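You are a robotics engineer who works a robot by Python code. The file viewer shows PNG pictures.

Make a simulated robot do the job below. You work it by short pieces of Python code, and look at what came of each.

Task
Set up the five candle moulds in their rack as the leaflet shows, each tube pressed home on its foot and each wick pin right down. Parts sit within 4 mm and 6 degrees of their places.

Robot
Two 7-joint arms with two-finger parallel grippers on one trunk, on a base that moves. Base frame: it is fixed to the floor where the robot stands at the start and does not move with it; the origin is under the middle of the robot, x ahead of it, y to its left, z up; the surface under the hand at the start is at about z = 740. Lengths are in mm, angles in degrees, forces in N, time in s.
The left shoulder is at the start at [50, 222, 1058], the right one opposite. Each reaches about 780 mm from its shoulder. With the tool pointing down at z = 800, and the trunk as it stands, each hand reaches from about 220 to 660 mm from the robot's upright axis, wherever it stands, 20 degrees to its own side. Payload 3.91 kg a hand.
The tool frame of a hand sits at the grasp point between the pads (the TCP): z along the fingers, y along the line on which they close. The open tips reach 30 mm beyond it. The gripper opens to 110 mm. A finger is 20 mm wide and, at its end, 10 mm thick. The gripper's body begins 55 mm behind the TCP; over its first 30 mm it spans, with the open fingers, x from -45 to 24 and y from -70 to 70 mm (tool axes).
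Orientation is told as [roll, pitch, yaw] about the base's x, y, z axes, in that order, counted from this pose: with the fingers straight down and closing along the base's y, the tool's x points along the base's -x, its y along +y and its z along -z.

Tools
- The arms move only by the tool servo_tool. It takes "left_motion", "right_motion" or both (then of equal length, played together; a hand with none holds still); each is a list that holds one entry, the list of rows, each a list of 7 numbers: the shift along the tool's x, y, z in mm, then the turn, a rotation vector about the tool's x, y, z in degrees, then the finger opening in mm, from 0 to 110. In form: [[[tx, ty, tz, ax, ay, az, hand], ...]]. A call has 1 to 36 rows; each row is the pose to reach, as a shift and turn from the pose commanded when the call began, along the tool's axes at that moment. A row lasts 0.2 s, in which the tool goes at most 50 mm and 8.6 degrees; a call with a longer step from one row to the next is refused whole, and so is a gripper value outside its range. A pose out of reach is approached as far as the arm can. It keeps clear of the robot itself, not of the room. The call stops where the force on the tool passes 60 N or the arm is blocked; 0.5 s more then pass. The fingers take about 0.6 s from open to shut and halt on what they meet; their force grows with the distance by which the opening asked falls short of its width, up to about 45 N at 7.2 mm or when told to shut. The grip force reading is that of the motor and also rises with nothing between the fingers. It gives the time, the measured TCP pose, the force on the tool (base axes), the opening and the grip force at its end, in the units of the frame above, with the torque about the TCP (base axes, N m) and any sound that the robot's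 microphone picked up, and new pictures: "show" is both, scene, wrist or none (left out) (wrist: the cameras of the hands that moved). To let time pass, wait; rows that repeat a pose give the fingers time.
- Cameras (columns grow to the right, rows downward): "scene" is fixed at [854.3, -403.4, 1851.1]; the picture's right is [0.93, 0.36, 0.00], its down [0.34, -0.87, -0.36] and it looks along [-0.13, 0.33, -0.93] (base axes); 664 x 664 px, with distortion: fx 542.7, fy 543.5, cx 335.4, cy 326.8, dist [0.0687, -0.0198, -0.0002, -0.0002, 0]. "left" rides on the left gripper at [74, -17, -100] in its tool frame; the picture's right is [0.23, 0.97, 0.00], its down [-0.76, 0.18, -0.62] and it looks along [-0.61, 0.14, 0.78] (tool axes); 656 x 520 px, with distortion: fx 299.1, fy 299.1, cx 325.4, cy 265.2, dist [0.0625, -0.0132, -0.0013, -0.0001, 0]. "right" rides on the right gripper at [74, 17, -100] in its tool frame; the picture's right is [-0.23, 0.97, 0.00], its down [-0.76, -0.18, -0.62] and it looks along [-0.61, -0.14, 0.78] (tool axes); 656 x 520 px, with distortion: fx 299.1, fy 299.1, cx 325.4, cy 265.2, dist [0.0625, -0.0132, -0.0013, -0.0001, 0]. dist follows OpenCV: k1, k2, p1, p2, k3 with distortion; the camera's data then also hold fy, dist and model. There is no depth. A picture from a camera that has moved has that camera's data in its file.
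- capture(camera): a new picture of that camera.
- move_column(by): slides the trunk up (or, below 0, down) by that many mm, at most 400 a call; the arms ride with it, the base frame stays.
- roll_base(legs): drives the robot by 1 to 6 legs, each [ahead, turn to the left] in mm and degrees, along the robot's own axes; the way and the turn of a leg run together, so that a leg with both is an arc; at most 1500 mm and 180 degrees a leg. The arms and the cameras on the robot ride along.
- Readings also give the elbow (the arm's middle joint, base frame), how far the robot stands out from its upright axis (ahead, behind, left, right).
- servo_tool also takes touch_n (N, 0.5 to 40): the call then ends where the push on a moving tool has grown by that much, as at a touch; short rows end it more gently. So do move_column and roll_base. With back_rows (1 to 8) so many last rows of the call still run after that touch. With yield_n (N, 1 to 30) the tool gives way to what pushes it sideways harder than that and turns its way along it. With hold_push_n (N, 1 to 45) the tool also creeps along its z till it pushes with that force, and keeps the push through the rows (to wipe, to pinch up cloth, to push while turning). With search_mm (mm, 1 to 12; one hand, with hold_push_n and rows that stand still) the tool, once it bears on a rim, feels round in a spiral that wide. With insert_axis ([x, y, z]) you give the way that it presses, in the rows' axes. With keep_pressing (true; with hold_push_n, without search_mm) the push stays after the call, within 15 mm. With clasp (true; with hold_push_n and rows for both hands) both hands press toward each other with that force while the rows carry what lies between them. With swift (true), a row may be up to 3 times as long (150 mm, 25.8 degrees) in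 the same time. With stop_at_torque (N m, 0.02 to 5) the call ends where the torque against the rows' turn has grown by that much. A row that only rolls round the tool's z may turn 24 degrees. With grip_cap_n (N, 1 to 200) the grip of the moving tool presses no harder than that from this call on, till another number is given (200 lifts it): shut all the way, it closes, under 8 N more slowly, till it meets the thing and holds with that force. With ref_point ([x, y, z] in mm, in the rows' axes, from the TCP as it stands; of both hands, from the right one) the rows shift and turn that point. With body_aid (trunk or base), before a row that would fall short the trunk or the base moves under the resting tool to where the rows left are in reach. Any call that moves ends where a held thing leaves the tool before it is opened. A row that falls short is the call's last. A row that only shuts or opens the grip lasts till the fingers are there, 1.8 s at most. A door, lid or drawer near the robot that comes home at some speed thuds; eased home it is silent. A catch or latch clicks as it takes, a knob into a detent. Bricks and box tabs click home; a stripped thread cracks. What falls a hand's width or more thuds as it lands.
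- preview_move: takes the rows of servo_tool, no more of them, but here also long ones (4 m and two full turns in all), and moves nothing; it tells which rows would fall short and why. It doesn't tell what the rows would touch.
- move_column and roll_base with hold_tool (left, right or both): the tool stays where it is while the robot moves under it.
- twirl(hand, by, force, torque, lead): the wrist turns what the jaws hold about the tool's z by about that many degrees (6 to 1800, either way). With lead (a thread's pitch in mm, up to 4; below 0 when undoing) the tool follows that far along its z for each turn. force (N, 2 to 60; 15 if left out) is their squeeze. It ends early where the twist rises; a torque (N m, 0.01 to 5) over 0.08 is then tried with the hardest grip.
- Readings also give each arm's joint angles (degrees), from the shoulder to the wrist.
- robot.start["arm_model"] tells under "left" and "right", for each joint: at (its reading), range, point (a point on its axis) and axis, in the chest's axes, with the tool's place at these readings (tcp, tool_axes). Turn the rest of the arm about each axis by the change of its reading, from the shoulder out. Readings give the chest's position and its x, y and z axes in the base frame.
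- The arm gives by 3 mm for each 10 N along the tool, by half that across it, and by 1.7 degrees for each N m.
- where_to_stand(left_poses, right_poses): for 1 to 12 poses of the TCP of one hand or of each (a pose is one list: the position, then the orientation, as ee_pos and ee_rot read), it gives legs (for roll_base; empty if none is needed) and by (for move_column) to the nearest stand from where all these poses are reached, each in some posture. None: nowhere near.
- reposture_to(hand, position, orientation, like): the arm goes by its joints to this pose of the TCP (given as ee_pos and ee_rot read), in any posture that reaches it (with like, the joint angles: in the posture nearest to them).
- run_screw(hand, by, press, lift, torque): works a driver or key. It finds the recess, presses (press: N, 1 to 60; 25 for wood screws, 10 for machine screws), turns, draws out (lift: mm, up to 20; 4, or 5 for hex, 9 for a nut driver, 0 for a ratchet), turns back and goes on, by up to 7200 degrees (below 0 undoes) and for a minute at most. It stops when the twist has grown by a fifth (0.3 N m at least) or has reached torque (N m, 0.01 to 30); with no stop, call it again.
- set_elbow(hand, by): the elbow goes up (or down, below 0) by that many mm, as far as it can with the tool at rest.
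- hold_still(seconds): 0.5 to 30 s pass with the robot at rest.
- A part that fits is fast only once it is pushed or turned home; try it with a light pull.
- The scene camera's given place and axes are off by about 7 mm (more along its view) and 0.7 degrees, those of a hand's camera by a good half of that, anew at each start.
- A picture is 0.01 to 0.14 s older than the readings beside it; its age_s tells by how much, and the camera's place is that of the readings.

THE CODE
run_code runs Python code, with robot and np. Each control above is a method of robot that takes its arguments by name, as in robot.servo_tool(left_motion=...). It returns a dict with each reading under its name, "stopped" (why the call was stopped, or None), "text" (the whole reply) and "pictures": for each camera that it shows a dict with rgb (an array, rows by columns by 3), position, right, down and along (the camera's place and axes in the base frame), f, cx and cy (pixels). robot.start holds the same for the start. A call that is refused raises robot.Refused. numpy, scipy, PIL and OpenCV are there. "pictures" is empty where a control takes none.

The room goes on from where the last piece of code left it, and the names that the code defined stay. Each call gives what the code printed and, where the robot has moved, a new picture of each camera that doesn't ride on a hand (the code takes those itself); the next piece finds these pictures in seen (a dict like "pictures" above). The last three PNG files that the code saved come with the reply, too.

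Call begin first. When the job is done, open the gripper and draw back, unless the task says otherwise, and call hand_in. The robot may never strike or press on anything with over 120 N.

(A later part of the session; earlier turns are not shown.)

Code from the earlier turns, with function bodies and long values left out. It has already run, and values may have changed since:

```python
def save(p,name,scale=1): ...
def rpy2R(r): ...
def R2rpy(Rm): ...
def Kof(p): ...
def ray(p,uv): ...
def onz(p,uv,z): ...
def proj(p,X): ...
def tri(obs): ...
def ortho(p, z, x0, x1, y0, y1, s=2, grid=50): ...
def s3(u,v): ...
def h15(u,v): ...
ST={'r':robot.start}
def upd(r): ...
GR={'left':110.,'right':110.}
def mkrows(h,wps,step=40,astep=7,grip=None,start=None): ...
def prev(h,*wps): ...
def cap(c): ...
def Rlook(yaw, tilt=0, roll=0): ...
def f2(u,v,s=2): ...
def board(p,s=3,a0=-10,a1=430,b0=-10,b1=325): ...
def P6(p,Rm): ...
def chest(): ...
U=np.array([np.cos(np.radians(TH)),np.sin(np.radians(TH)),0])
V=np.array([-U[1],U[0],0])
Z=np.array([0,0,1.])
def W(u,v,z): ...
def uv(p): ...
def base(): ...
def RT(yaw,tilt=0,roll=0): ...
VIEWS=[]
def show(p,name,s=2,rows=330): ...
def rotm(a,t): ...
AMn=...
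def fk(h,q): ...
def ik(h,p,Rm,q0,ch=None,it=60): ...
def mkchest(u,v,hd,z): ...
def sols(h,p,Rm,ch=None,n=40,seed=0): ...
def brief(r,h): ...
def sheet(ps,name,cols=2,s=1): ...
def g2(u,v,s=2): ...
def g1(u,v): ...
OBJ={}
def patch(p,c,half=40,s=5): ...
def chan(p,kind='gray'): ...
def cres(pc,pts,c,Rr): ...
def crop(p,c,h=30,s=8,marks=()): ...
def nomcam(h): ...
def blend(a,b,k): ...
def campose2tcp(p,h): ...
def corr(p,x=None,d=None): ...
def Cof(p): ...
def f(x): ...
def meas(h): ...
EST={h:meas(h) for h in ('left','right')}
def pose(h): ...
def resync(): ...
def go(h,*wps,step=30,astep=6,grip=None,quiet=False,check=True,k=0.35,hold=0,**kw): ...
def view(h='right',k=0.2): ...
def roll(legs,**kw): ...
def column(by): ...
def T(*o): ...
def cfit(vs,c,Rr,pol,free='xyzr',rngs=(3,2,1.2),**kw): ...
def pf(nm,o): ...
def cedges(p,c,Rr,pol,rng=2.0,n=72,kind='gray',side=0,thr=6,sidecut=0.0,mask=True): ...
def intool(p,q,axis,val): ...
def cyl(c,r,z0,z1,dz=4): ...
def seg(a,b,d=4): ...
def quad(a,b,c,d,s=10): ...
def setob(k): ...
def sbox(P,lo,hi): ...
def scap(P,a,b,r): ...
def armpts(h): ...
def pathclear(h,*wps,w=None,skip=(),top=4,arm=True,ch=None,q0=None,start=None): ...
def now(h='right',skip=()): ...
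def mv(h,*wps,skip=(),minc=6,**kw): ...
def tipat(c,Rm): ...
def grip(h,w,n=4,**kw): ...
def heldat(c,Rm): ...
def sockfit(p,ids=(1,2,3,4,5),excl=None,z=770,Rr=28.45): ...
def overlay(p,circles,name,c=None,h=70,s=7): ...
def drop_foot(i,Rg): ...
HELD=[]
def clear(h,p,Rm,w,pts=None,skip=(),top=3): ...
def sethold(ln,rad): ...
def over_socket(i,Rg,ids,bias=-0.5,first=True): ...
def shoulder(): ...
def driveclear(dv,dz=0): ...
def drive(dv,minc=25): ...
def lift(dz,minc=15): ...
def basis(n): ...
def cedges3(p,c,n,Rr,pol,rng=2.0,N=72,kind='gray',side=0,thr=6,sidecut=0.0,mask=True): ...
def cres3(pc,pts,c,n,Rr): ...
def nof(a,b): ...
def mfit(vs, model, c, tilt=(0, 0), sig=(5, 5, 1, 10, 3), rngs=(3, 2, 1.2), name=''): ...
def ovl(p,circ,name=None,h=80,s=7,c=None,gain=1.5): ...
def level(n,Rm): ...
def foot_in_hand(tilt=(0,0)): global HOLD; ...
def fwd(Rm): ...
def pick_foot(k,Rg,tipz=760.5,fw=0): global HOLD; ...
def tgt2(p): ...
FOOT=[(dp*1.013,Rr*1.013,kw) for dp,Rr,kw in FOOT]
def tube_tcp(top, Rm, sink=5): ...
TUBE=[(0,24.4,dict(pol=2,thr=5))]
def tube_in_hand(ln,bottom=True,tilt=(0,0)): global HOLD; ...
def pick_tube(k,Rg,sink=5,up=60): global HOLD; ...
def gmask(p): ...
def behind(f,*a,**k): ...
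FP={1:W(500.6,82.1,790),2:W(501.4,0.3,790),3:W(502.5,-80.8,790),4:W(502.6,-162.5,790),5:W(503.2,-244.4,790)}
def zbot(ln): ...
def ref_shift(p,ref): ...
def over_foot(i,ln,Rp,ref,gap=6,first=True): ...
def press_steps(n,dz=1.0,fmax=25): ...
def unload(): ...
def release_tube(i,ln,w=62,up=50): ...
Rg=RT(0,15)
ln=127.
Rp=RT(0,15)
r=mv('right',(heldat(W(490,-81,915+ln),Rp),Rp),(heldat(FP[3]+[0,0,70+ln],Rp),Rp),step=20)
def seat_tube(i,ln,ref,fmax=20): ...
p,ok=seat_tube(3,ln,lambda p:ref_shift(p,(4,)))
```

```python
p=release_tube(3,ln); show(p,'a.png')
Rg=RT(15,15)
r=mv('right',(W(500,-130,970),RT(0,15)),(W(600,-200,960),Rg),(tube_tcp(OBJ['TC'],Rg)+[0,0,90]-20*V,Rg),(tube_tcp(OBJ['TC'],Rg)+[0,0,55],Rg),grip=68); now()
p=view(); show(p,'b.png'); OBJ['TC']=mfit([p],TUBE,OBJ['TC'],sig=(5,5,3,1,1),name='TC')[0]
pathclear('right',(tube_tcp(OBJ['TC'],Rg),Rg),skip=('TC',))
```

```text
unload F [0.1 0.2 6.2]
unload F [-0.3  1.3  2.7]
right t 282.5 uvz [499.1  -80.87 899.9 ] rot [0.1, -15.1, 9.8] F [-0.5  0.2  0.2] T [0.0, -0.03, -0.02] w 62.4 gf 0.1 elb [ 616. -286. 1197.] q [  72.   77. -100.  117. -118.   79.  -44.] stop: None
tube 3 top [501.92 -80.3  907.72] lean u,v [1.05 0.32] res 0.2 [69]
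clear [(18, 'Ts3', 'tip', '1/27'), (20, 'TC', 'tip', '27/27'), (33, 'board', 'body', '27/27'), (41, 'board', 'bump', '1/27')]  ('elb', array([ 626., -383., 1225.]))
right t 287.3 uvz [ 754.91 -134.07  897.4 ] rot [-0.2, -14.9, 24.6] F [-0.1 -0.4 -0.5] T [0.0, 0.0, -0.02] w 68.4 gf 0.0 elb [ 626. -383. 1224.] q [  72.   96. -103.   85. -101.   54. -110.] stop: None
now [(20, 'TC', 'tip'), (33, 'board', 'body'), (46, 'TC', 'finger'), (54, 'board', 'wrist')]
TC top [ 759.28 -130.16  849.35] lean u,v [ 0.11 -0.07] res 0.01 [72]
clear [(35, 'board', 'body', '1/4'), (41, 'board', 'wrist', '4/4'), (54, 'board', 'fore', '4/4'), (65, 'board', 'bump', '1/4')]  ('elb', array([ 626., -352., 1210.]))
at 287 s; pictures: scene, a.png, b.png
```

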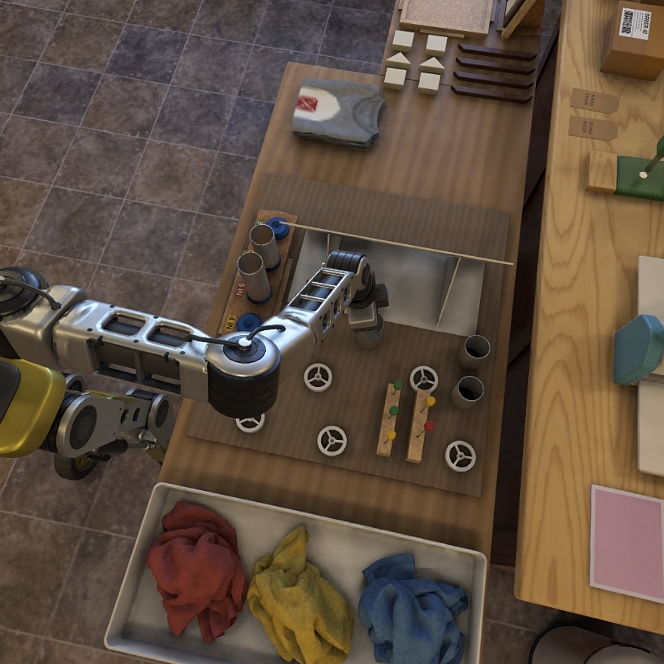

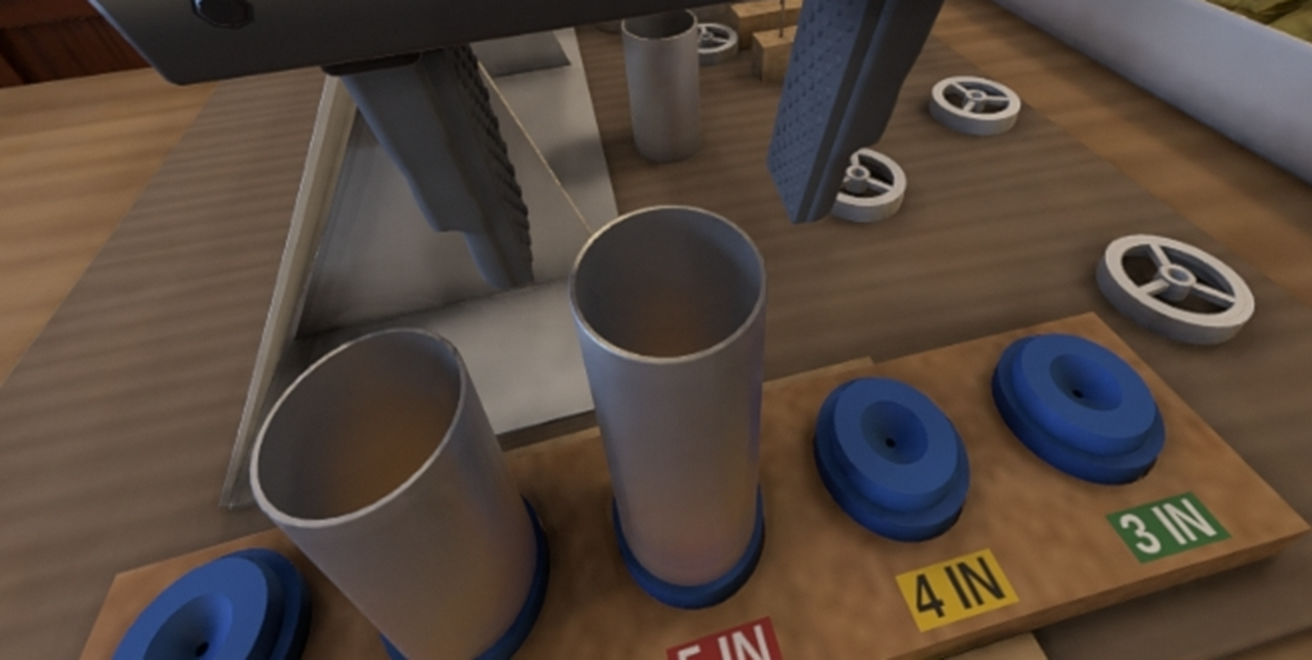

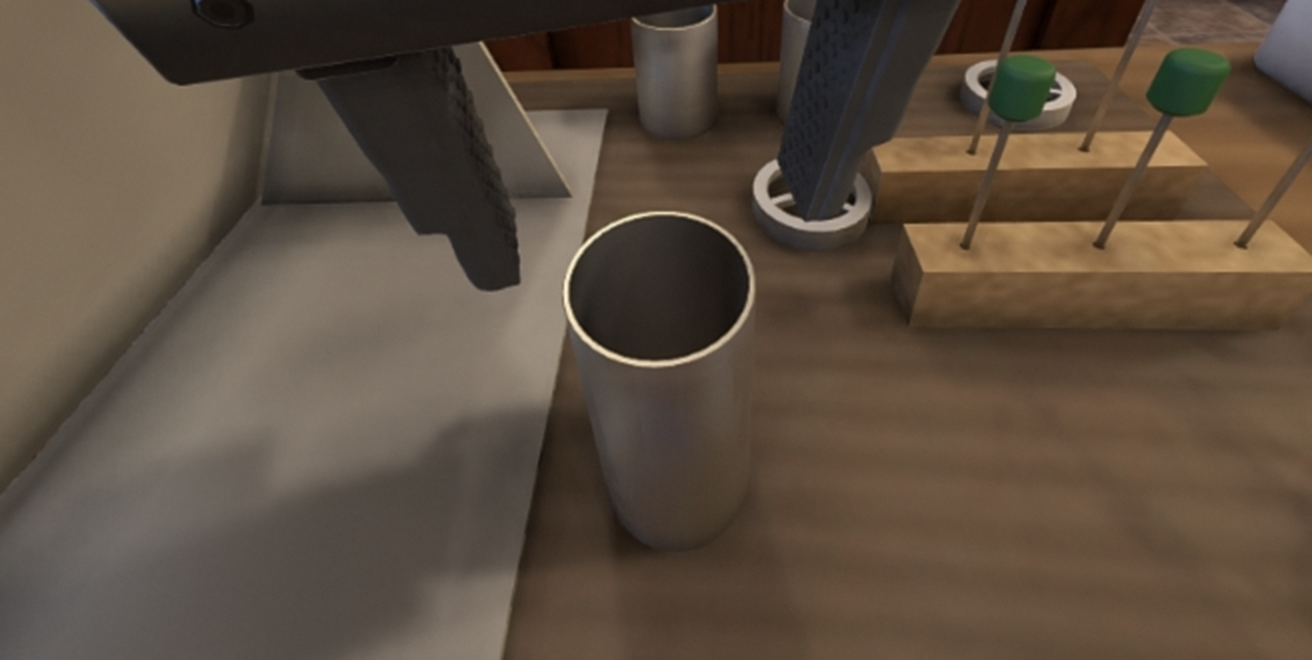

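```python
ln=101.6
p,cc,n=pick_tube('TC',Rg,up=45)
Rp=RT(0,15)
r=mv('right',(heldat(W(700,-180,835+ln),Rg),Rg),(heldat(W(590,-180,850+ln),Rp),Rp),(heldat(FP[4]+[0,0,60+ln],Rp),Rp),step=20)
p,cc,n=tube_in_hand(ln); now(); show(p,'a.png')
for i in (4,5): behind(mfit,[p],FOOT,FP[i],sig=(5,5,1,.1,.1),name='foot %d'%i)
FP[5]=FP[4]+0.9*U-81.9*V
p=over_foot(4,ln,Rp,lambda p:ref_shift(p,(5,)))
p,ok=seat_tube(4,ln,lambda p:ref_shift(p,(5,))); show(p,'b.png')
```

```text
clear [(34, 'board', 'body', '1/3'), (45, 'board', 'wrist', '3/3'), (58, 'board', 'fore', '3/3'), (65, 'board', 'bump', '1/3')]  ('elb', array([ 626., -364., 1216.]))
now [(42, 'board', 'body'), (45, 'board', 'wrist'), (57, 'board', 'fore'), (70, 'board', 'bump')]
TC top [ 760.02 -131.24  848.27] lean u,v [ 0.27 -0.04] res 0.02 [67]
right t 290.4 uvz [ 756.44 -132.81  843.3 ] rot [0.0, -14.9, 24.5] F [-0.2 -0.2  0.1] T [0.01, -0.01, 0.04] w 68.4 gf 0.0 elb [ 629. -351. 1210.] q [  66.   89. -107.   78.  -98.   43. -109.] stop: None
now [(42, 'board', 'wrist'), (54, 'board', 'body'), (54, 'board', 'fore'), (73, 'blk1', 'tip')]
right t 292.1 uvz [ 756.54 -132.83  843.6 ] rot [0.0, -14.9, 24.5] F [-0.2  0.3 -0.5] T [0.01, -0.02, -0.02] w 51.0 gf 12.6 elb [ 629. -351. 1210.] q [  66.   90. -107.   78.  -98.   43. -109.] stop: None
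right t 292.6 uvz [ 756.54 -132.83  843.6 ] rot [0.0, -14.9, 24.5] F [-0.2  0.2 -0.1] T [0.02, 0.02, 0.0] w 50.2 gf 43.5 elb [ 629. -351. 1210.] q [  66.   90. -107.   78.  -98.   43. -109.] stop: None
clear [(34, 'board', 'body', '3/3'), (45, 'board', 'wrist', '1/3'), (58, 'board', 'fore', '1/3'), (65, 'board', 'bump', '3/3')]  ('elb', array([ 626., -377., 1222.]))
held tube top [ 760.35 -131.78  893.66] lean u,v [ 0.06 -0.13] res 0.04 [43]
HOLD [-4.88 -0.34 -4.05]
clear [(23, 'Ts3', 'tip', '20/20'), (30, 'Ts3', 'held', '20/20'), (40, 'Ts3', 'finger', '20/20'), (41, 'board', 'body', '1/20')]  ('elb', array([ 626., -371., 1222.]))
right t 297.4 uvz [ 497.97 -162.52  946.6 ] rot [0.1, -14.8, 9.7] F [-0.  -0.6 -0.5] T [-0.01, 0.0, 0.0] w 50.2 gf 43.3 elb [ 628. -372. 1221.] q [  72.   94.  -96.  137. -118.   84.  -44.] stop: None
held tube top [ 501.59 -162.    951.97] lean u,v [0.29 0.12] res 0.15 [29, 24]
now [(23, 'Ts3', 'tip'), (30, 'Ts3', 'held'), (40, 'Ts3', 'finger'), (60, 'Fs4', 'held')]
foot 4 top [ 502.04 -163.28  790.6 ] lean u,v [ 0.01 -0.  ] res 0.13 [39, 31, 19]
foot 5 top [ 503.02 -245.18  790.31] lean u,v [ 0.01 -0.01] res 0.16 [66, 27, 33, 20]
clear [(16, 'Ts3', 'finger', '3/4'), (21, 'Ts3', 'tip', '1/4'), (25, 'rack', 'held', '4/4'), (31, 'Ts3', 'held', '1/4')]  ('elb', array([ 626., -350., 1208.]))
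held tube top [ 502.46 -162.27  897.71] lean u,v [-0.07  0.03] res 0.13 [39, 24]
ref5 top [ 503.16 -245.85  789.6 ] lean u,v [ 0.02 -0.01] res 0.13 [72, 27, 33, 20]
err [-0.33 -1.63 -6.51]
held tube top [ 502.3  -163.46  898.41] lean u,v [-0.13 -0.03] res 0.14 [40, 24]
ref5 top [ 503.96 -245.84  789.42] lean u,v [ 0.01 -0.01] res 0.13 [72, 27, 32, 20]
err [ 0.52 -0.53 -7.38]
held tube top [ 502.21 -164.29  898.41] lean u,v [-0.15 -0.01] res 0.16 [38, 24]
ref5 top [ 503.79 -246.08  790.37] lean u,v [ 0.01 -0.  ] res 0.13 [72, 27, 32, 20]
err [ 0.42  0.09 -6.44]
right t 301.8 uvz [ 499.63 -164.73  875.6 ] rot [0.3, -15.2, 9.6] F [-0.4  0.9 -0.6] T [0.03, 0.07, -0.03] w 50.2 gf 43.6 elb [ 627. -344. 1204.] q [  63.   88. -102.  130. -129.   74.  -37.] stop: None
   > heard: snap
bottom z 780.5
0 z 875.5 F [ 1.  -0.2  4. ] None []
1 z 875.5 F [0.2 0.1 6.1] None []
2 z 875.4 F [ 1.1 -0.8 11.6] None []
3 z 875.4 F [ 1.9 -1.8 14.1] None []
4 z 875.0 F [ 3.3 -2.9 18.9] None []
5 z 874.9 F [ 1.9 -2.5 20.9] None []
held tube top [ 502.31 -163.53  880.95] lean u,v [-0.17  0.08] res 0.15 [42, 23]
ref5 top [ 503.98 -245.54  789.26] lean u,v [ 0.02 -0.01] res 0.13 [72, 27, 32, 20]
bottom rel foot top [-0.47 -0.03 -9.91]
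at 306 s; pictures: scene, a.png, b.png
```

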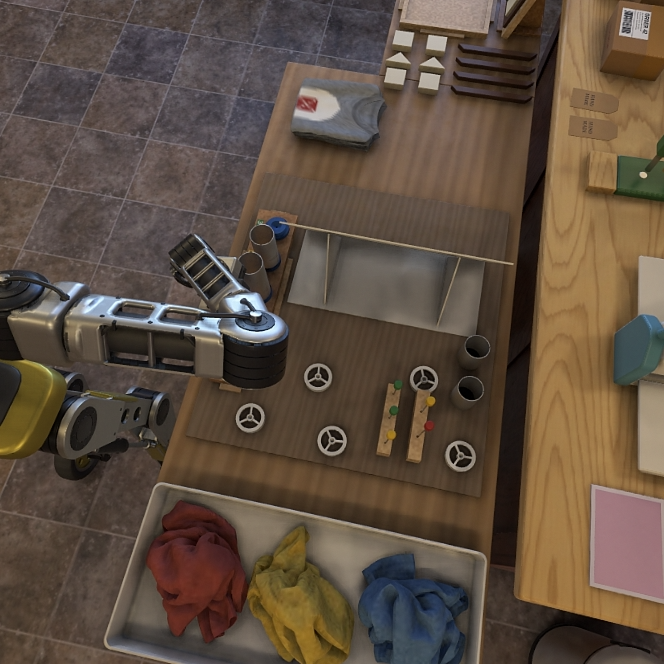

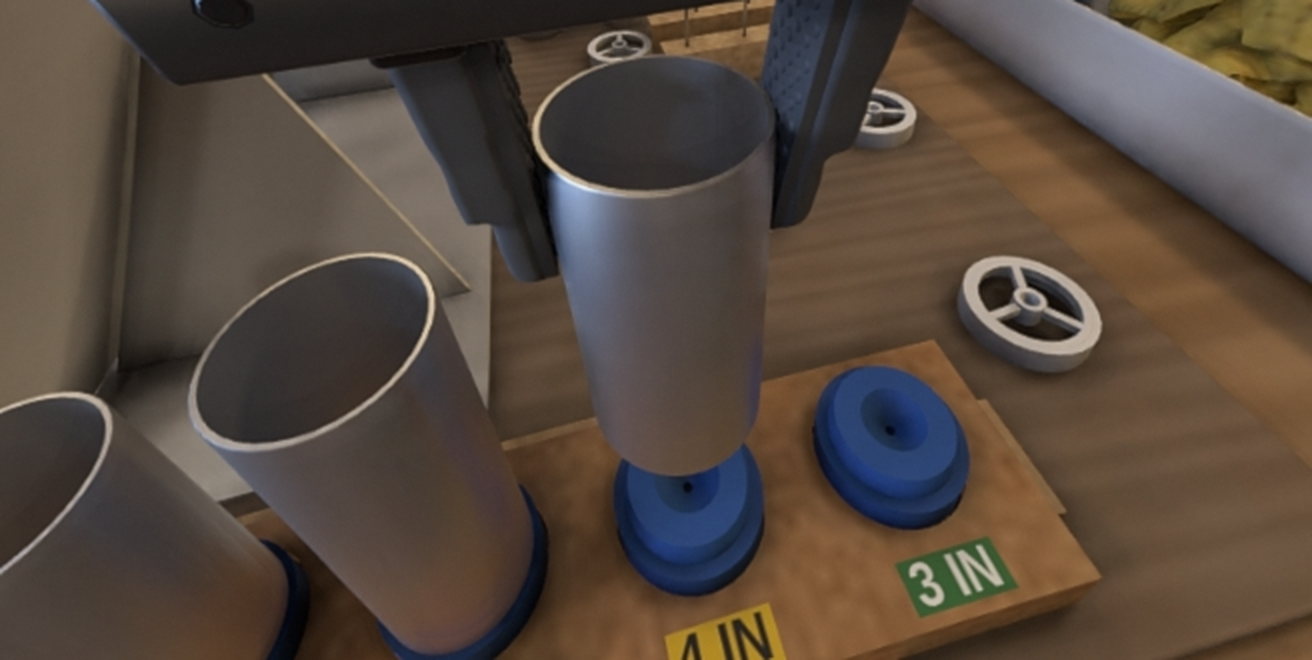

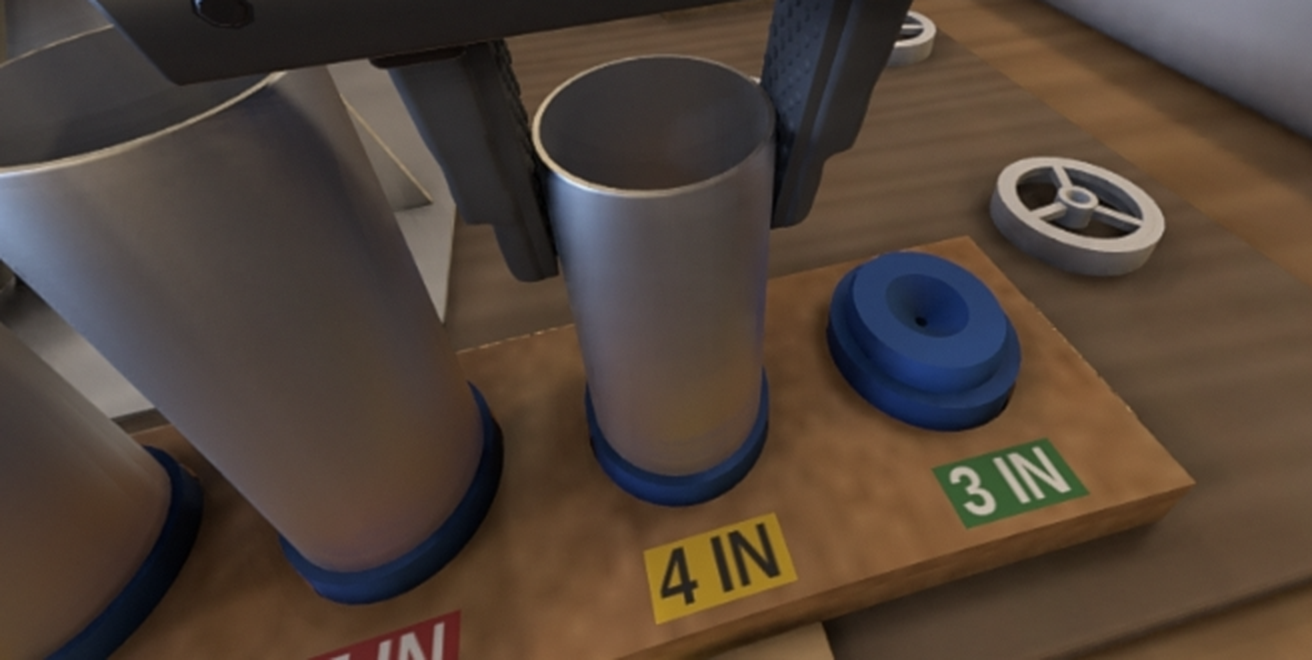

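```python
p=release_tube(4,ln,w=60); show(p,'a.png')
def evalpose(p,Rm,ch,q0,w,skip):
    q,ok,pts=ik('right',p,Rm,q0,ch)
    rng=AMn['right']['rng']; m=min((q-rng[:,0]).min(),(rng[:,1]-q).min())
    return ok,q,m,clear('right',p,Rm,w,pts,skip,top=3),uv(pts[3])
for k,skip in (('TD',('TD',)),('TE',('TE','TD'))):
  for vs in (-364,-280,-200):
    for zs in (1120,):
      for yaw,tilt in ((10,32),(0,28),(0,35),(-15,32),(-25,35)):
        Rm=RT(yaw,tilt); ch=mkchest(106,vs-46,89.1,zs); t=tube_tcp(OBJ[k],Rm)
        ok,q,m,c,e=evalpose(t,Rm,ch,[75,105,-115,50,-78,42,-135],66,skip)
        ok2,q2,m2,c2,e2=evalpose(t+[0,0,50],Rm,ch,q,66,skip)
        if ok: print(k,vs,zs,yaw,tilt,np.round(q),np.round(e),[(round(a),b,d) for a,b,d in c],[(round(a),b,d) for a,b,d in c2[:1]])
```

```text
unload F [0.  0.7 2.3]
unload F [-0.5  0.4  3.3]
unload F [1.1 0.6 0.3]
right t 309.6 uvz [ 499.58 -163.81  875.3 ] rot [0.2, -15.3, 9.6] F [ 0.3 -1.3  0.1] T [0.0, 0.0, 0.01] w 59.6 gf 0.1 elb [ 623. -343. 1200.] q [  63.   88. -102.  130. -129.   74.  -37.] stop: None
tube 4 top [ 503.39 -163.31  880.43] lean u,v [0.12 0.22] res 0.14 [62]
TD -280 1120 10 32 [  72.   85. -124.   33.  -58.   33. -155.] [ 625. -248. 1096.] [(13, 'TE', 'finger'), (19, 'TE', 'tip'), (37, 'TE', 'body')] [(26, 'TE', 'tip')]
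TD -280 1120 0 28 [  59.   76. -119.   14.  -45.   45. -154.] [ 614. -211. 1065.] [(15, 'TE', 'finger'), (20, 'TE', 'tip'), (32, 'board', 'wrist')] [(25, 'TE', 'tip')]
TD -280 1120 0 35 [  69.   85. -117.   36.  -79.   35. -129.] [ 625. -247. 1096.] [(15, 'TE', 'finger'), (20, 'TE', 'tip'), (34, 'board', 'body')] [(25, 'TE', 'tip')]
TD -200 1120 10 32 [  84.   98. -132.   42.  -63.   30. -158.] [ 625. -232. 1110.] [(13, 'TE', 'finger'), (19, 'TE', 'tip'), (37, 'TE', 'body')] [(26, 'TE', 'tip')]
TD -200 1120 0 28 [  79.   92. -134.   35.  -55.   37. -152.] [ 627. -202. 1105.] [(15, 'TE', 'finger'), (20, 'TE', 'tip'), (32, 'board', 'wrist')] [(25, 'TE', 'tip')]
TD -200 1120 0 35 [  74.   97. -123.   46.  -80.   30. -131.] [ 626. -226. 1115.] [(15, 'TE', 'finger'), (20, 'TE', 'tip'), (34, 'board', 'body')] [(25, 'TE', 'tip')]
TD -200 1120 -15 32 [  70.   90. -123.   37.  -74.   40. -121.] [ 627. -192. 1104.] [(11, 'board', 'wrist'), (16, 'TE', 'finger'), (18, 'TE', 'tip')] [(0, 'board', 'wrist')]
TD -200 1120 -25 35 [  65.   86. -119.   33.  -80.   44. -107.] [ 625. -175. 1096.] [(-5, 'board', 'wrist'), (8, 'board', 'fore'), (15, 'board', 'cam')] [(-22, 'board', 'wrist')]
TE -364 1120 10 32 [  73.   87. -124.   35.  -61.   33. -152.] [ 626. -340. 1100.] [(-4, 'Pg1', 'cam'), (-2, 'Py2', 'body'), (7, 'Py2', 'wrist')] [(25, 'Py2', 'body')]
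TE -364 1120 0 28 [  65.   79. -121.   22.  -52.   42. -150.] [ 619. -308. 1080.] [(-2, 'Py2', 'body'), (21, 'Py2', 'wrist'), (22, 'Pg1', 'cam')] [(22, 'Py2', 'body')]
TE -364 1120 0 35 [  70.   87. -117.   38.  -81.   35. -128.] [ 626. -338. 1099.] [(-8, 'Py2', 'body'), (15, 'Py2', 'wrist'), (19, 'Pg1', 'cam')] [(14, 'Py2', 'body')]
TE -364 1120 -15 32 [  62.   76. -113.   19.  -70.   46. -125.] [ 614. -292. 1070.] [(11, 'Py2', 'body'), (27, 'Py2', 'finger'), (34, 'Py2', 'wrist')] [(15, 'Py2', 'body')]
TE -280 1120 10 32 [  84.  100. -130.   44.  -66.   30. -157.] [ 624. -322. 1111.] [(-4, 'Pg1', 'cam'), (-2, 'Py2', 'body'), (7, 'Py2', 'wrist')] [(25, 'Py2', 'body')]
TE -280 1120 0 28 [  81.   94. -132.   37.  -60.   37. -150.] [ 627. -294. 1108.] [(-2, 'Py2', 'body'), (21, 'Py2', 'wrist'), (22, 'Pg1', 'cam')] [(22, 'Py2', 'body')]
TE -280 1120 0 35 [  73.   99. -123.   48.  -82.   29. -130.] [ 625. -314. 1118.] [(-8, 'Py2', 'body'), (15, 'Py2', 'wrist'), (19, 'Pg1', 'cam')] [(14, 'Py2', 'body')]
TE -280 1120 -15 32 [  71.   92. -122.   39.  -77.   39. -120.] [ 627. -282. 1108.] [(11, 'Py2', 'body'), (27, 'Py2', 'finger'), (34, 'Py2', 'wrist')] [(15, 'Py2', 'body')]
TE -280 1120 -25 35 [  66.   89. -118.   37.  -83.   44. -106.] [ 626. -265. 1101.] [(21, 'Py2', 'body'), (32, 'Py2', 'finger'), (39, 'Pg1', 'body')] [(23, 'Py2', 'body')]
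TE -200 1120 10 32 [  91.  110. -132.   44.  -64.   30. -170.] [ 613. -291. 1105.] [(-4, 'Pg1', 'cam'), (-2, 'Py2', 'body'), (7, 'Py2', 'wrist')] [(25, 'Py2', 'body')]
TE -200 1120 0 28 [  88.  104. -136.   39.  -61.   36. -159.] [ 620. -265. 1107.] [(-2, 'Py2', 'body'), (21, 'Py2', 'wrist'), (22, 'Pg1', 'cam')] [(22, 'Py2', 'body')]
TE -200 1120 0 35 [  79.  108. -130.   50.  -75.   25. -142.] [ 616. -280. 1122.] [(-8, 'Py2', 'body'), (15, 'Py2', 'wrist'), (19, 'Pg1', 'cam')] [(14, 'Py2', 'body')]
TE -200 1120 -15 32 [  76.  101. -130.   44.  -74.   34. -127.] [ 623. -250. 1119.] [(11, 'Py2', 'body'), (27, 'Py2', 'finger'), (34, 'Py2', 'wrist')] [(15, 'Py2', 'body')]
TE -200 1120 -25 35 [  68.   98. -126.   44.  -80.   37. -109.] [ 625. -233. 1119.] [(21, 'Py2', 'body'), (32, 'Py2', 'finger'), (39, 'Pg1', 'body')] [(23, 'Py2', 'body')]
at 311 s; pictures: scene, a.png
```

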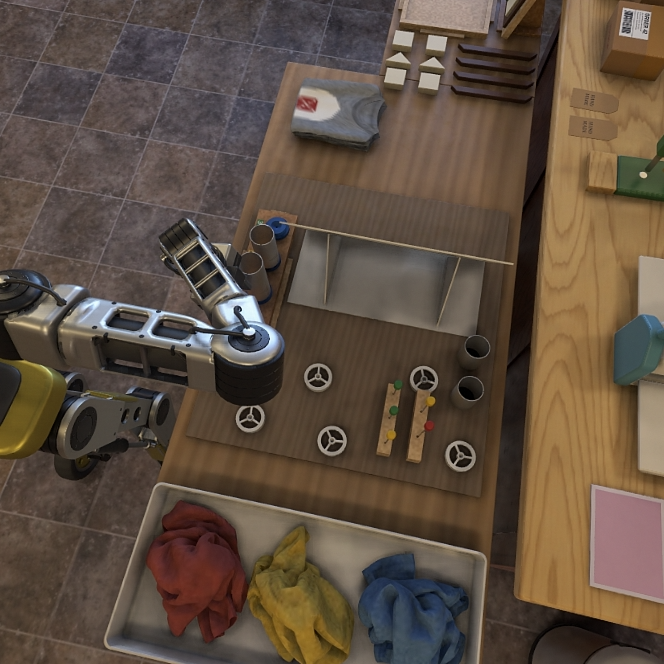

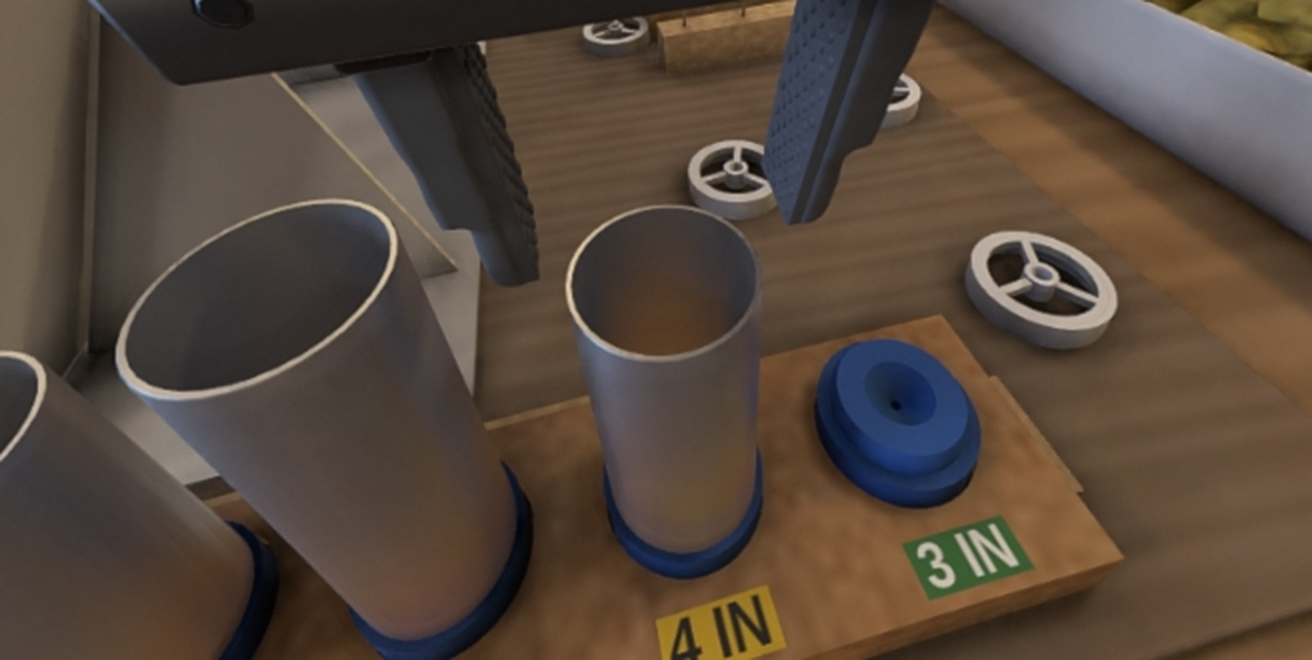

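```python
Rg=RT(3,30)
r=mv('right',(W(510,-200,960),RT(0,15)),(W(640,-300,980),RT(0,25)),grip=66)
r=roll([[0,1.6]]); r=drive(120)
r=mv('right',(W(800,-170,1010),Rg))
r=lift(-105); now()
r=mv('right',(W(900,-145,900),Rg),(tube_tcp(OBJ['TD'],Rg)+[0,0,55],Rg),step=20); now()
p=view(); show(p,'a.png'); OBJ['TD']=mfit([p],TUBE,OBJ['TD'],sig=(5,5,2,1,1),name='TD')[0]; OBJ['TE']=mfit([p],TUBE,OBJ['TE'],sig=(5,5,2,1,1),name='TE')[0]; setob('TE'); setob('TD')
pathclear('right',(tube_tcp(OBJ['TD'],Rg),Rg),skip=('TD',))
```

```text
clear [(22, 'Ts4', 'tip', '1/16'), (24, 'Ts3', 'tip', '1/16'), (30, 'Ts3', 'finger', '1/16'), (48, 'Ts4', 'finger', '1/16')]  ('elb', array([ 549., -546., 1304.]))
right t 313.1 uvz [ 640.82 -299.56  980.9 ] rot [-0.2, -24.8, 9.5] F [ 0.1 -0.3  0.1] T [-0.02, 0.02, -0.03] w 65.8 gf 0.1 elb [ 547. -550. 1294.] q [  66.  135.  -98.  138. -125.   65.  -75.] stop: None
base u,v,head [ 105.6 -412.1   90.3] chest [ 105.05 -409.05 1218.7 ] None [373.0, 293.0, 554.0, 555.0]
   > stops so far: 2
drive clear 63 ('board', 'body')
base u,v,head [ 104.7 -288.5   90.5] chest [ 104.05 -288.49 1219.4 ] None [373.0, 293.0, 554.0, 555.0]
   > stops so far: 2
shoulder [ 325.54 -236.26 1219.38]
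clear [(64, 'board', 'body', '1/12'), (72, 'board', 'finger', '1/12'), (81, 'board', 'tip', '8/12'), (87, 'board', 'cam', '2/12')]  ('elb', array([ 565., -398., 1293.]))
right t 317.8 uvz [ 800.56 -171.21 1009.9 ] rot [0.3, -30.0, 12.6] F [0.2 0.3 0.8] T [0.01, 0.0, 0.04] w 65.8 gf 0.1 elb [ 565. -401. 1296.] q [  65.  131.  -93.  105. -112.   52. -104.] stop: None
drive clear 33 ('Pg1', 'tip')
chest [ 105.06 -289.68 1114.4 ] [-356.0, 126.0] None
shoulder [ 326.55 -237.44 1114.4 ]
now [(33, 'Pg1', 'tip'), (49, 'Pg1', 'finger'), (72, 'board', 'body'), (80, 'Pg2', 'tip')]
clear [(20, 'TD', 'tip', '13/13'), (28, 'TE', 'tip', '13/13'), (33, 'Pg1', 'tip', '1/13'), (34, 'board', 'wrist', '13/13')]  ('elb', array([ 624., -257., 1117.]))
right t 322.2 uvz [ 968.87 -129.49  871.1 ] rot [-0.2, -29.9, 13.0] F [-0.5  0.9  0.6] T [-0.02, -0.01, 0.02] w 65.8 gf 0.0 elb [ 622. -253. 1115.] q [  70.   98. -101.   41.  -81.   46. -145.] stop: None
now [(20, 'TD', 'tip'), (28, 'TE', 'tip'), (34, 'board', 'wrist'), (39, 'board', 'body')]
TD top [ 976.87 -129.94  825.18] lean u,v [ 0.19 -0.32] res 0.01 [72]
TE top [ 974.07 -218.77  824.65] lean u,v [-0.02 -0.11] res 0.16 [72]
clear [(15, 'TE', 'finger', '4/4'), (20, 'TE', 'tip', '4/4'), (32, 'board', 'wrist', '1/4'), (40, 'board', 'body', '4/4')]  ('elb', array([ 622., -218., 1093.]))
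at 322 s; pictures: scene, a.png
```

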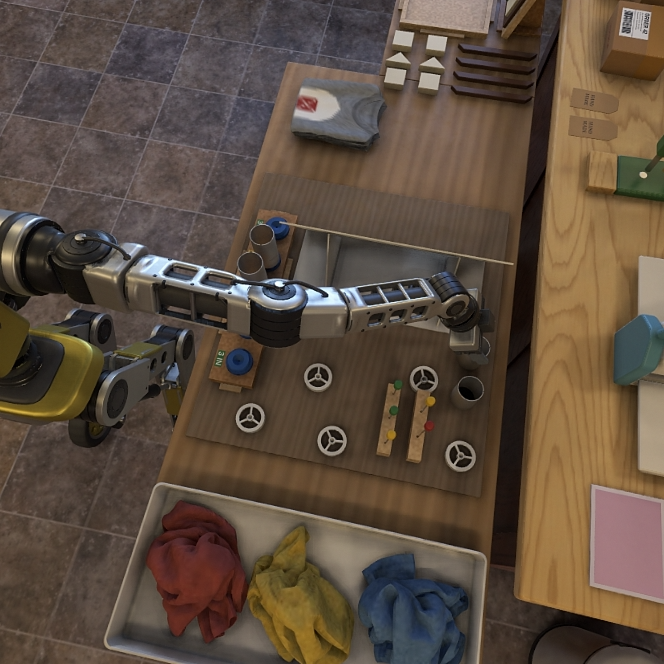

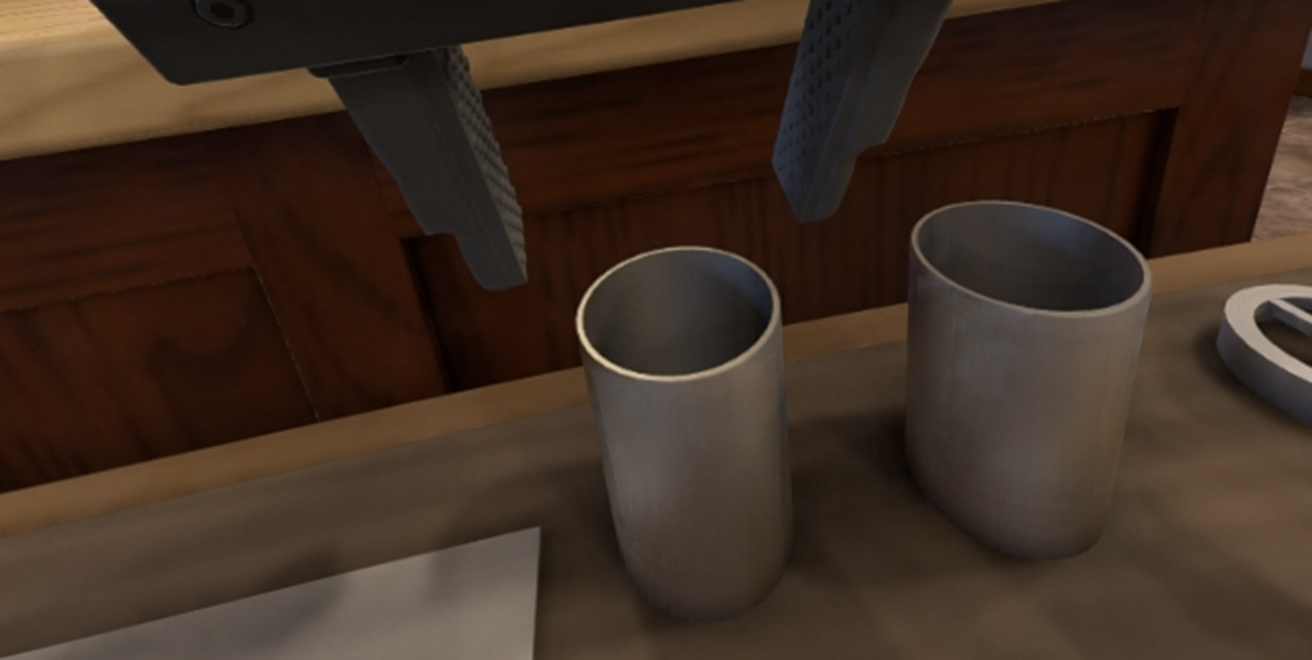

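```python
ln=76.2
p,cc,n=pick_tube('TD',Rg,sink=2,up=50); show(p,'a.png')
r=mv('right',(W(900,-138,890),Rg),(W(790,-150,900),Rg),step=20)
r=lift(105)
Rp=RT(0,30)
r=mv('right',(W(680,-160,1010),Rp))
r=drive(-155)
r=mv('right',(W(560,-180,1020),Rp),(W(485,-100,1020),Rp),(W(485,60,1020),Rp),(heldat(FP[1]+[0,0,120+ln],Rp),Rp),(heldat(FP[1]+[0,0,55+ln],Rp),Rp)); now()
p,cc,n=tube_in_hand(ln); show(p,'b.png')
behind(mfit,[p],FOOT,FP[1],sig=(5,5,1,.1,.1),name='foot 1'); behind(mfit,[p],TUBE,OBJ['Ts2'],sig=(5,5,1,.1,.1),name='tube 2')
```

```text
clear [(19, 'TE', 'finger', '2/2'), (20, 'TE', 'tip', '2/2'), (32, 'board', 'wrist', '1/2'), (45, 'board', 'fore', '1/2')]  ('elb', array([ 623., -235., 1104.]))
now [(19, 'TE', 'finger'), (20, 'TE', 'tip'), (33, 'board', 'wrist'), (46, 'board', 'body')]
TD top [ 977.07 -129.23  824.02] lean u,v [ 0.18 -0.23] res 0.14 [72]
right t 325.2 uvz [ 971.72 -128.86  821.1 ] rot [-0.3, -29.8, 12.6] F [ 0.3 -0.1  0.1] T [0.0, -0.01, -0.02] w 65.8 gf 0.2 elb [ 625. -218. 1094.] q [  63.   89. -116.   32.  -57.   37. -151.] stop: None
now [(16, 'TE', 'finger'), (21, 'TE', 'tip'), (36, 'board', 'wrist'), (40, 'board', 'body')]
right t 326.7 uvz [ 971.99 -130.22  822.3 ] rot [-0.3, -29.8, 12.6] F [ 0.3 -0.4 -0.9] T [0.04, 0.01, -0.01] w 50.9 gf 12.9 elb [ 623. -222. 1095.] q [  63.   89. -116.   32.  -57.   38. -151.] stop: None
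right t 327.2 uvz [ 971.99 -130.22  822.3 ] rot [-0.3, -29.8, 12.6] F [-0.6 -0.8  0. ] T [0.01, 0.0, -0.03] w 50.6 gf 43.4 elb [ 623. -222. 1095.] q [  63.   89. -116.   32.  -57.   38. -151.] stop: None
clear [(24, 'TE', 'finger', '1/4'), (28, 'TE', 'tip', '1/4'), (32, 'board', 'wrist', '2/4'), (39, 'TE', 'held', '1/4')]  ('elb', array([ 623., -249., 1112.]))
held tube top [ 977.51 -129.02  874.62] lean u,v [ 0.2  -0.01] res 0.11 [5]
HOLD [-6.2   0.27  1.02]
clear [(35, 'TE', 'tip', '1/13'), (36, 'board', 'wrist', '1/13'), (38, 'TE', 'held', '1/13'), (38, 'board', 'body', '3/13')]  ('elb', array([ 572., -382., 1194.]))
right t 331.0 uvz [ 789.48 -150.37  898.7 ] rot [0.1, -30.0, 13.0] F [ 0.9 -0.3 -1. ] T [0.01, -0.01, 0.01] w 49.9 gf 44.8 elb [ 575. -382. 1196.] q [  61.  128.  -91.  107. -113.   52.  -98.] stop: None
drive clear 49 ('board', 'body')
chest [ 103.19 -289.36 1217.4 ] [-459.0, 24.0] None
shoulder [ 324.68 -237.12 1217.37]
clear [(56, 'board', 'body', '1/8'), (66, 'board', 'finger', '1/8'), (72, 'board', 'tip', '1/8'), (79, 'board', 'cam', '1/8')]  ('elb', array([ 548., -409., 1316.]))
right t 334.0 uvz [ 680.85 -159.99 1010.2 ] rot [0.5, -30.3, 9.3] F [-0.7 -0.3 -0.2] T [0.0, 0.0, 0.0] w 49.9 gf 44.3 elb [ 546. -410. 1312.] q [  61.  136.  -90.  132. -122.   63.  -77.] stop: None
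drive clear 64 ('board', 'body')
base u,v,head [ 104.3 -446.3   90.6] chest [ 106.21 -446.57 1217.9 ] None [372.0, 293.0, 553.0, 602.0]
   > stops so far: 2
shoulder [ 327.71 -394.33 1217.9 ]
clear [(22, 'Ts2', 'tip', '40/40'), (31, 'Ts2', 'held', '40/40'), (36, 'Ts2', 'finger', '40/40'), (38, 'board', 'held', '40/40')]  ('elb', array([ 515., -179., 1129.]))
right t 341.3 uvz [496.23  83.21 917.5 ] rot [0.2, -30.1, 9.7] F [ 0.6  1.  -0.7] T [0.0, 0.01, -0.02] w 49.9 gf 44.6 elb [ 517. -177. 1140.] q [  71.   44.  -83.   71. -127.   94.  -60.] stop: None
now [(23, 'Ts2', 'tip'), (31, 'Ts2', 'held'), (35, 'Ts2', 'finger'), (38, 'board', 'held')]
held tube top [499.75  83.15 920.19] lean u,v [ 0.23 -0.02] res 0.2 [6]
foot 1 top [500.81  82.56 790.42] lean u,v [ 0. -0.] res 0.03 [36, 32]
tube 2 top [501.21   1.01 881.63] lean u,v [-0.71  0.  ] res 0.2 [54]
at 341 s; pictures: scene, a.png, b.png
```

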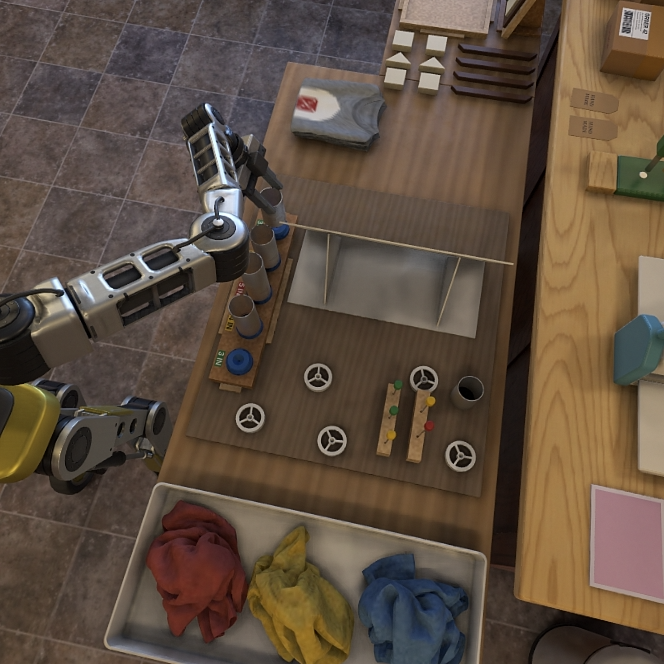

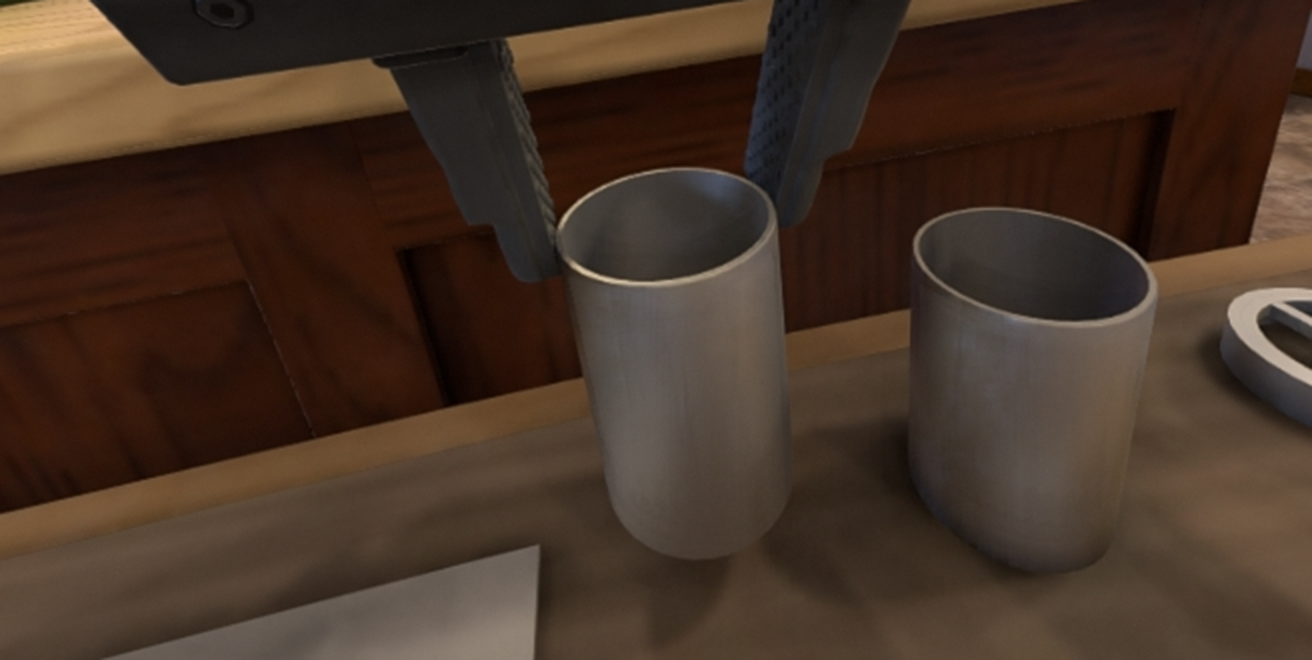

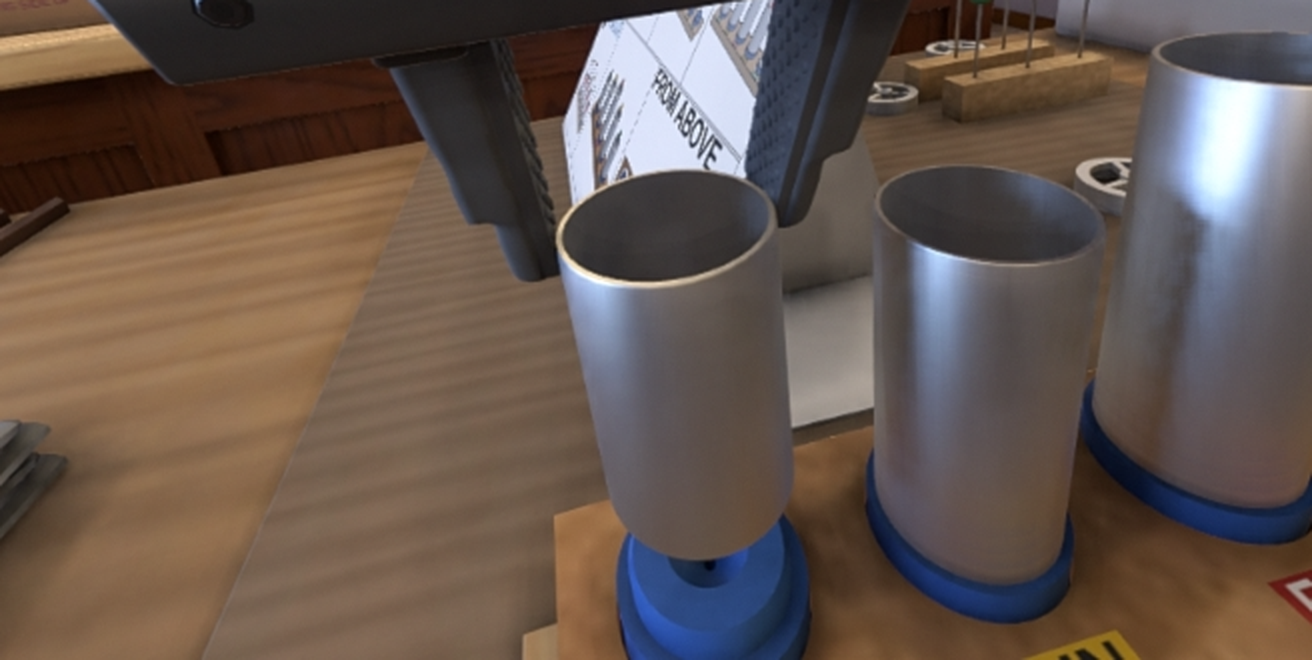

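```python
def guess_top(p,px,zs=np.arange(-20,40,2.)):
    # rough rim centre on the tool's mid plane (y=0) from a pixel
    return p['tcp']+p['R']@intool(p,px,1,0)
for q in (VIEWS[-2],VIEWS[-1]):
    c0=guess_top(q,g2(667,228)); print('guess',q['R'].T@(c0-q['tcp']))
    c0=onz(corr(q),g2(667,228),(q['tcp']+q['R']@np.array([6,0,22]))[2])
    cc,n=mfit([q],[(0,24.4,dict(pol=2,thr=5,mask=False))],c0,sig=(9,9,9,5,5),rngs=(6,4,3,2,1.5),name='rim'); print(q['R'].T@(cc-q['tcp']))
    cc,n=mfit([q],[(0,24.4,dict(pol=2,thr=5,mask=False)),(ln,25.1,dict(pol=0,kind='blue',thr=2,side=-1,sidecut=0.3))],cc,sig=(9,9,9,5,5),name='rim+bottom'); print(q['R'].T@(cc-q['tcp']))
ovl(q,[(cc,n,24.4,(255,0,0)),(cc-ln*n,n,25.1,(255,0,0))],'b.png',h=130,s=4,c=proj(corr(q),cc-30*Z)[0]);
show(VIEWS[-3],'a.png')
```

```text
guess [ 9.73 -0.   18.92]
rim top [ 976.9  -129.77  851.52] lean u,v [-0.56 -0.39] res 0.15 [68]
[ 5.94 -0.48 20.68]
rim+bottom top [ 976.97 -129.77  851.49] lean u,v [-0.57 -0.35] res 0.14 [68, 6]
[ 5.89 -0.48 20.74]
guess [ 9.73  0.   18.92]
rim top [500.97  82.18 897.37] lean u,v [-0.69  0.68] res 0.19 [54]
[ 5.81 -0.2  20.89]
rim+bottom top [500.5   82.27 897.57] lean u,v [-0.22  0.43] res 0.17 [52, 24]
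[ 6.11 -0.12 20.47]
at 341 s; pictures: b.png, a.png
```

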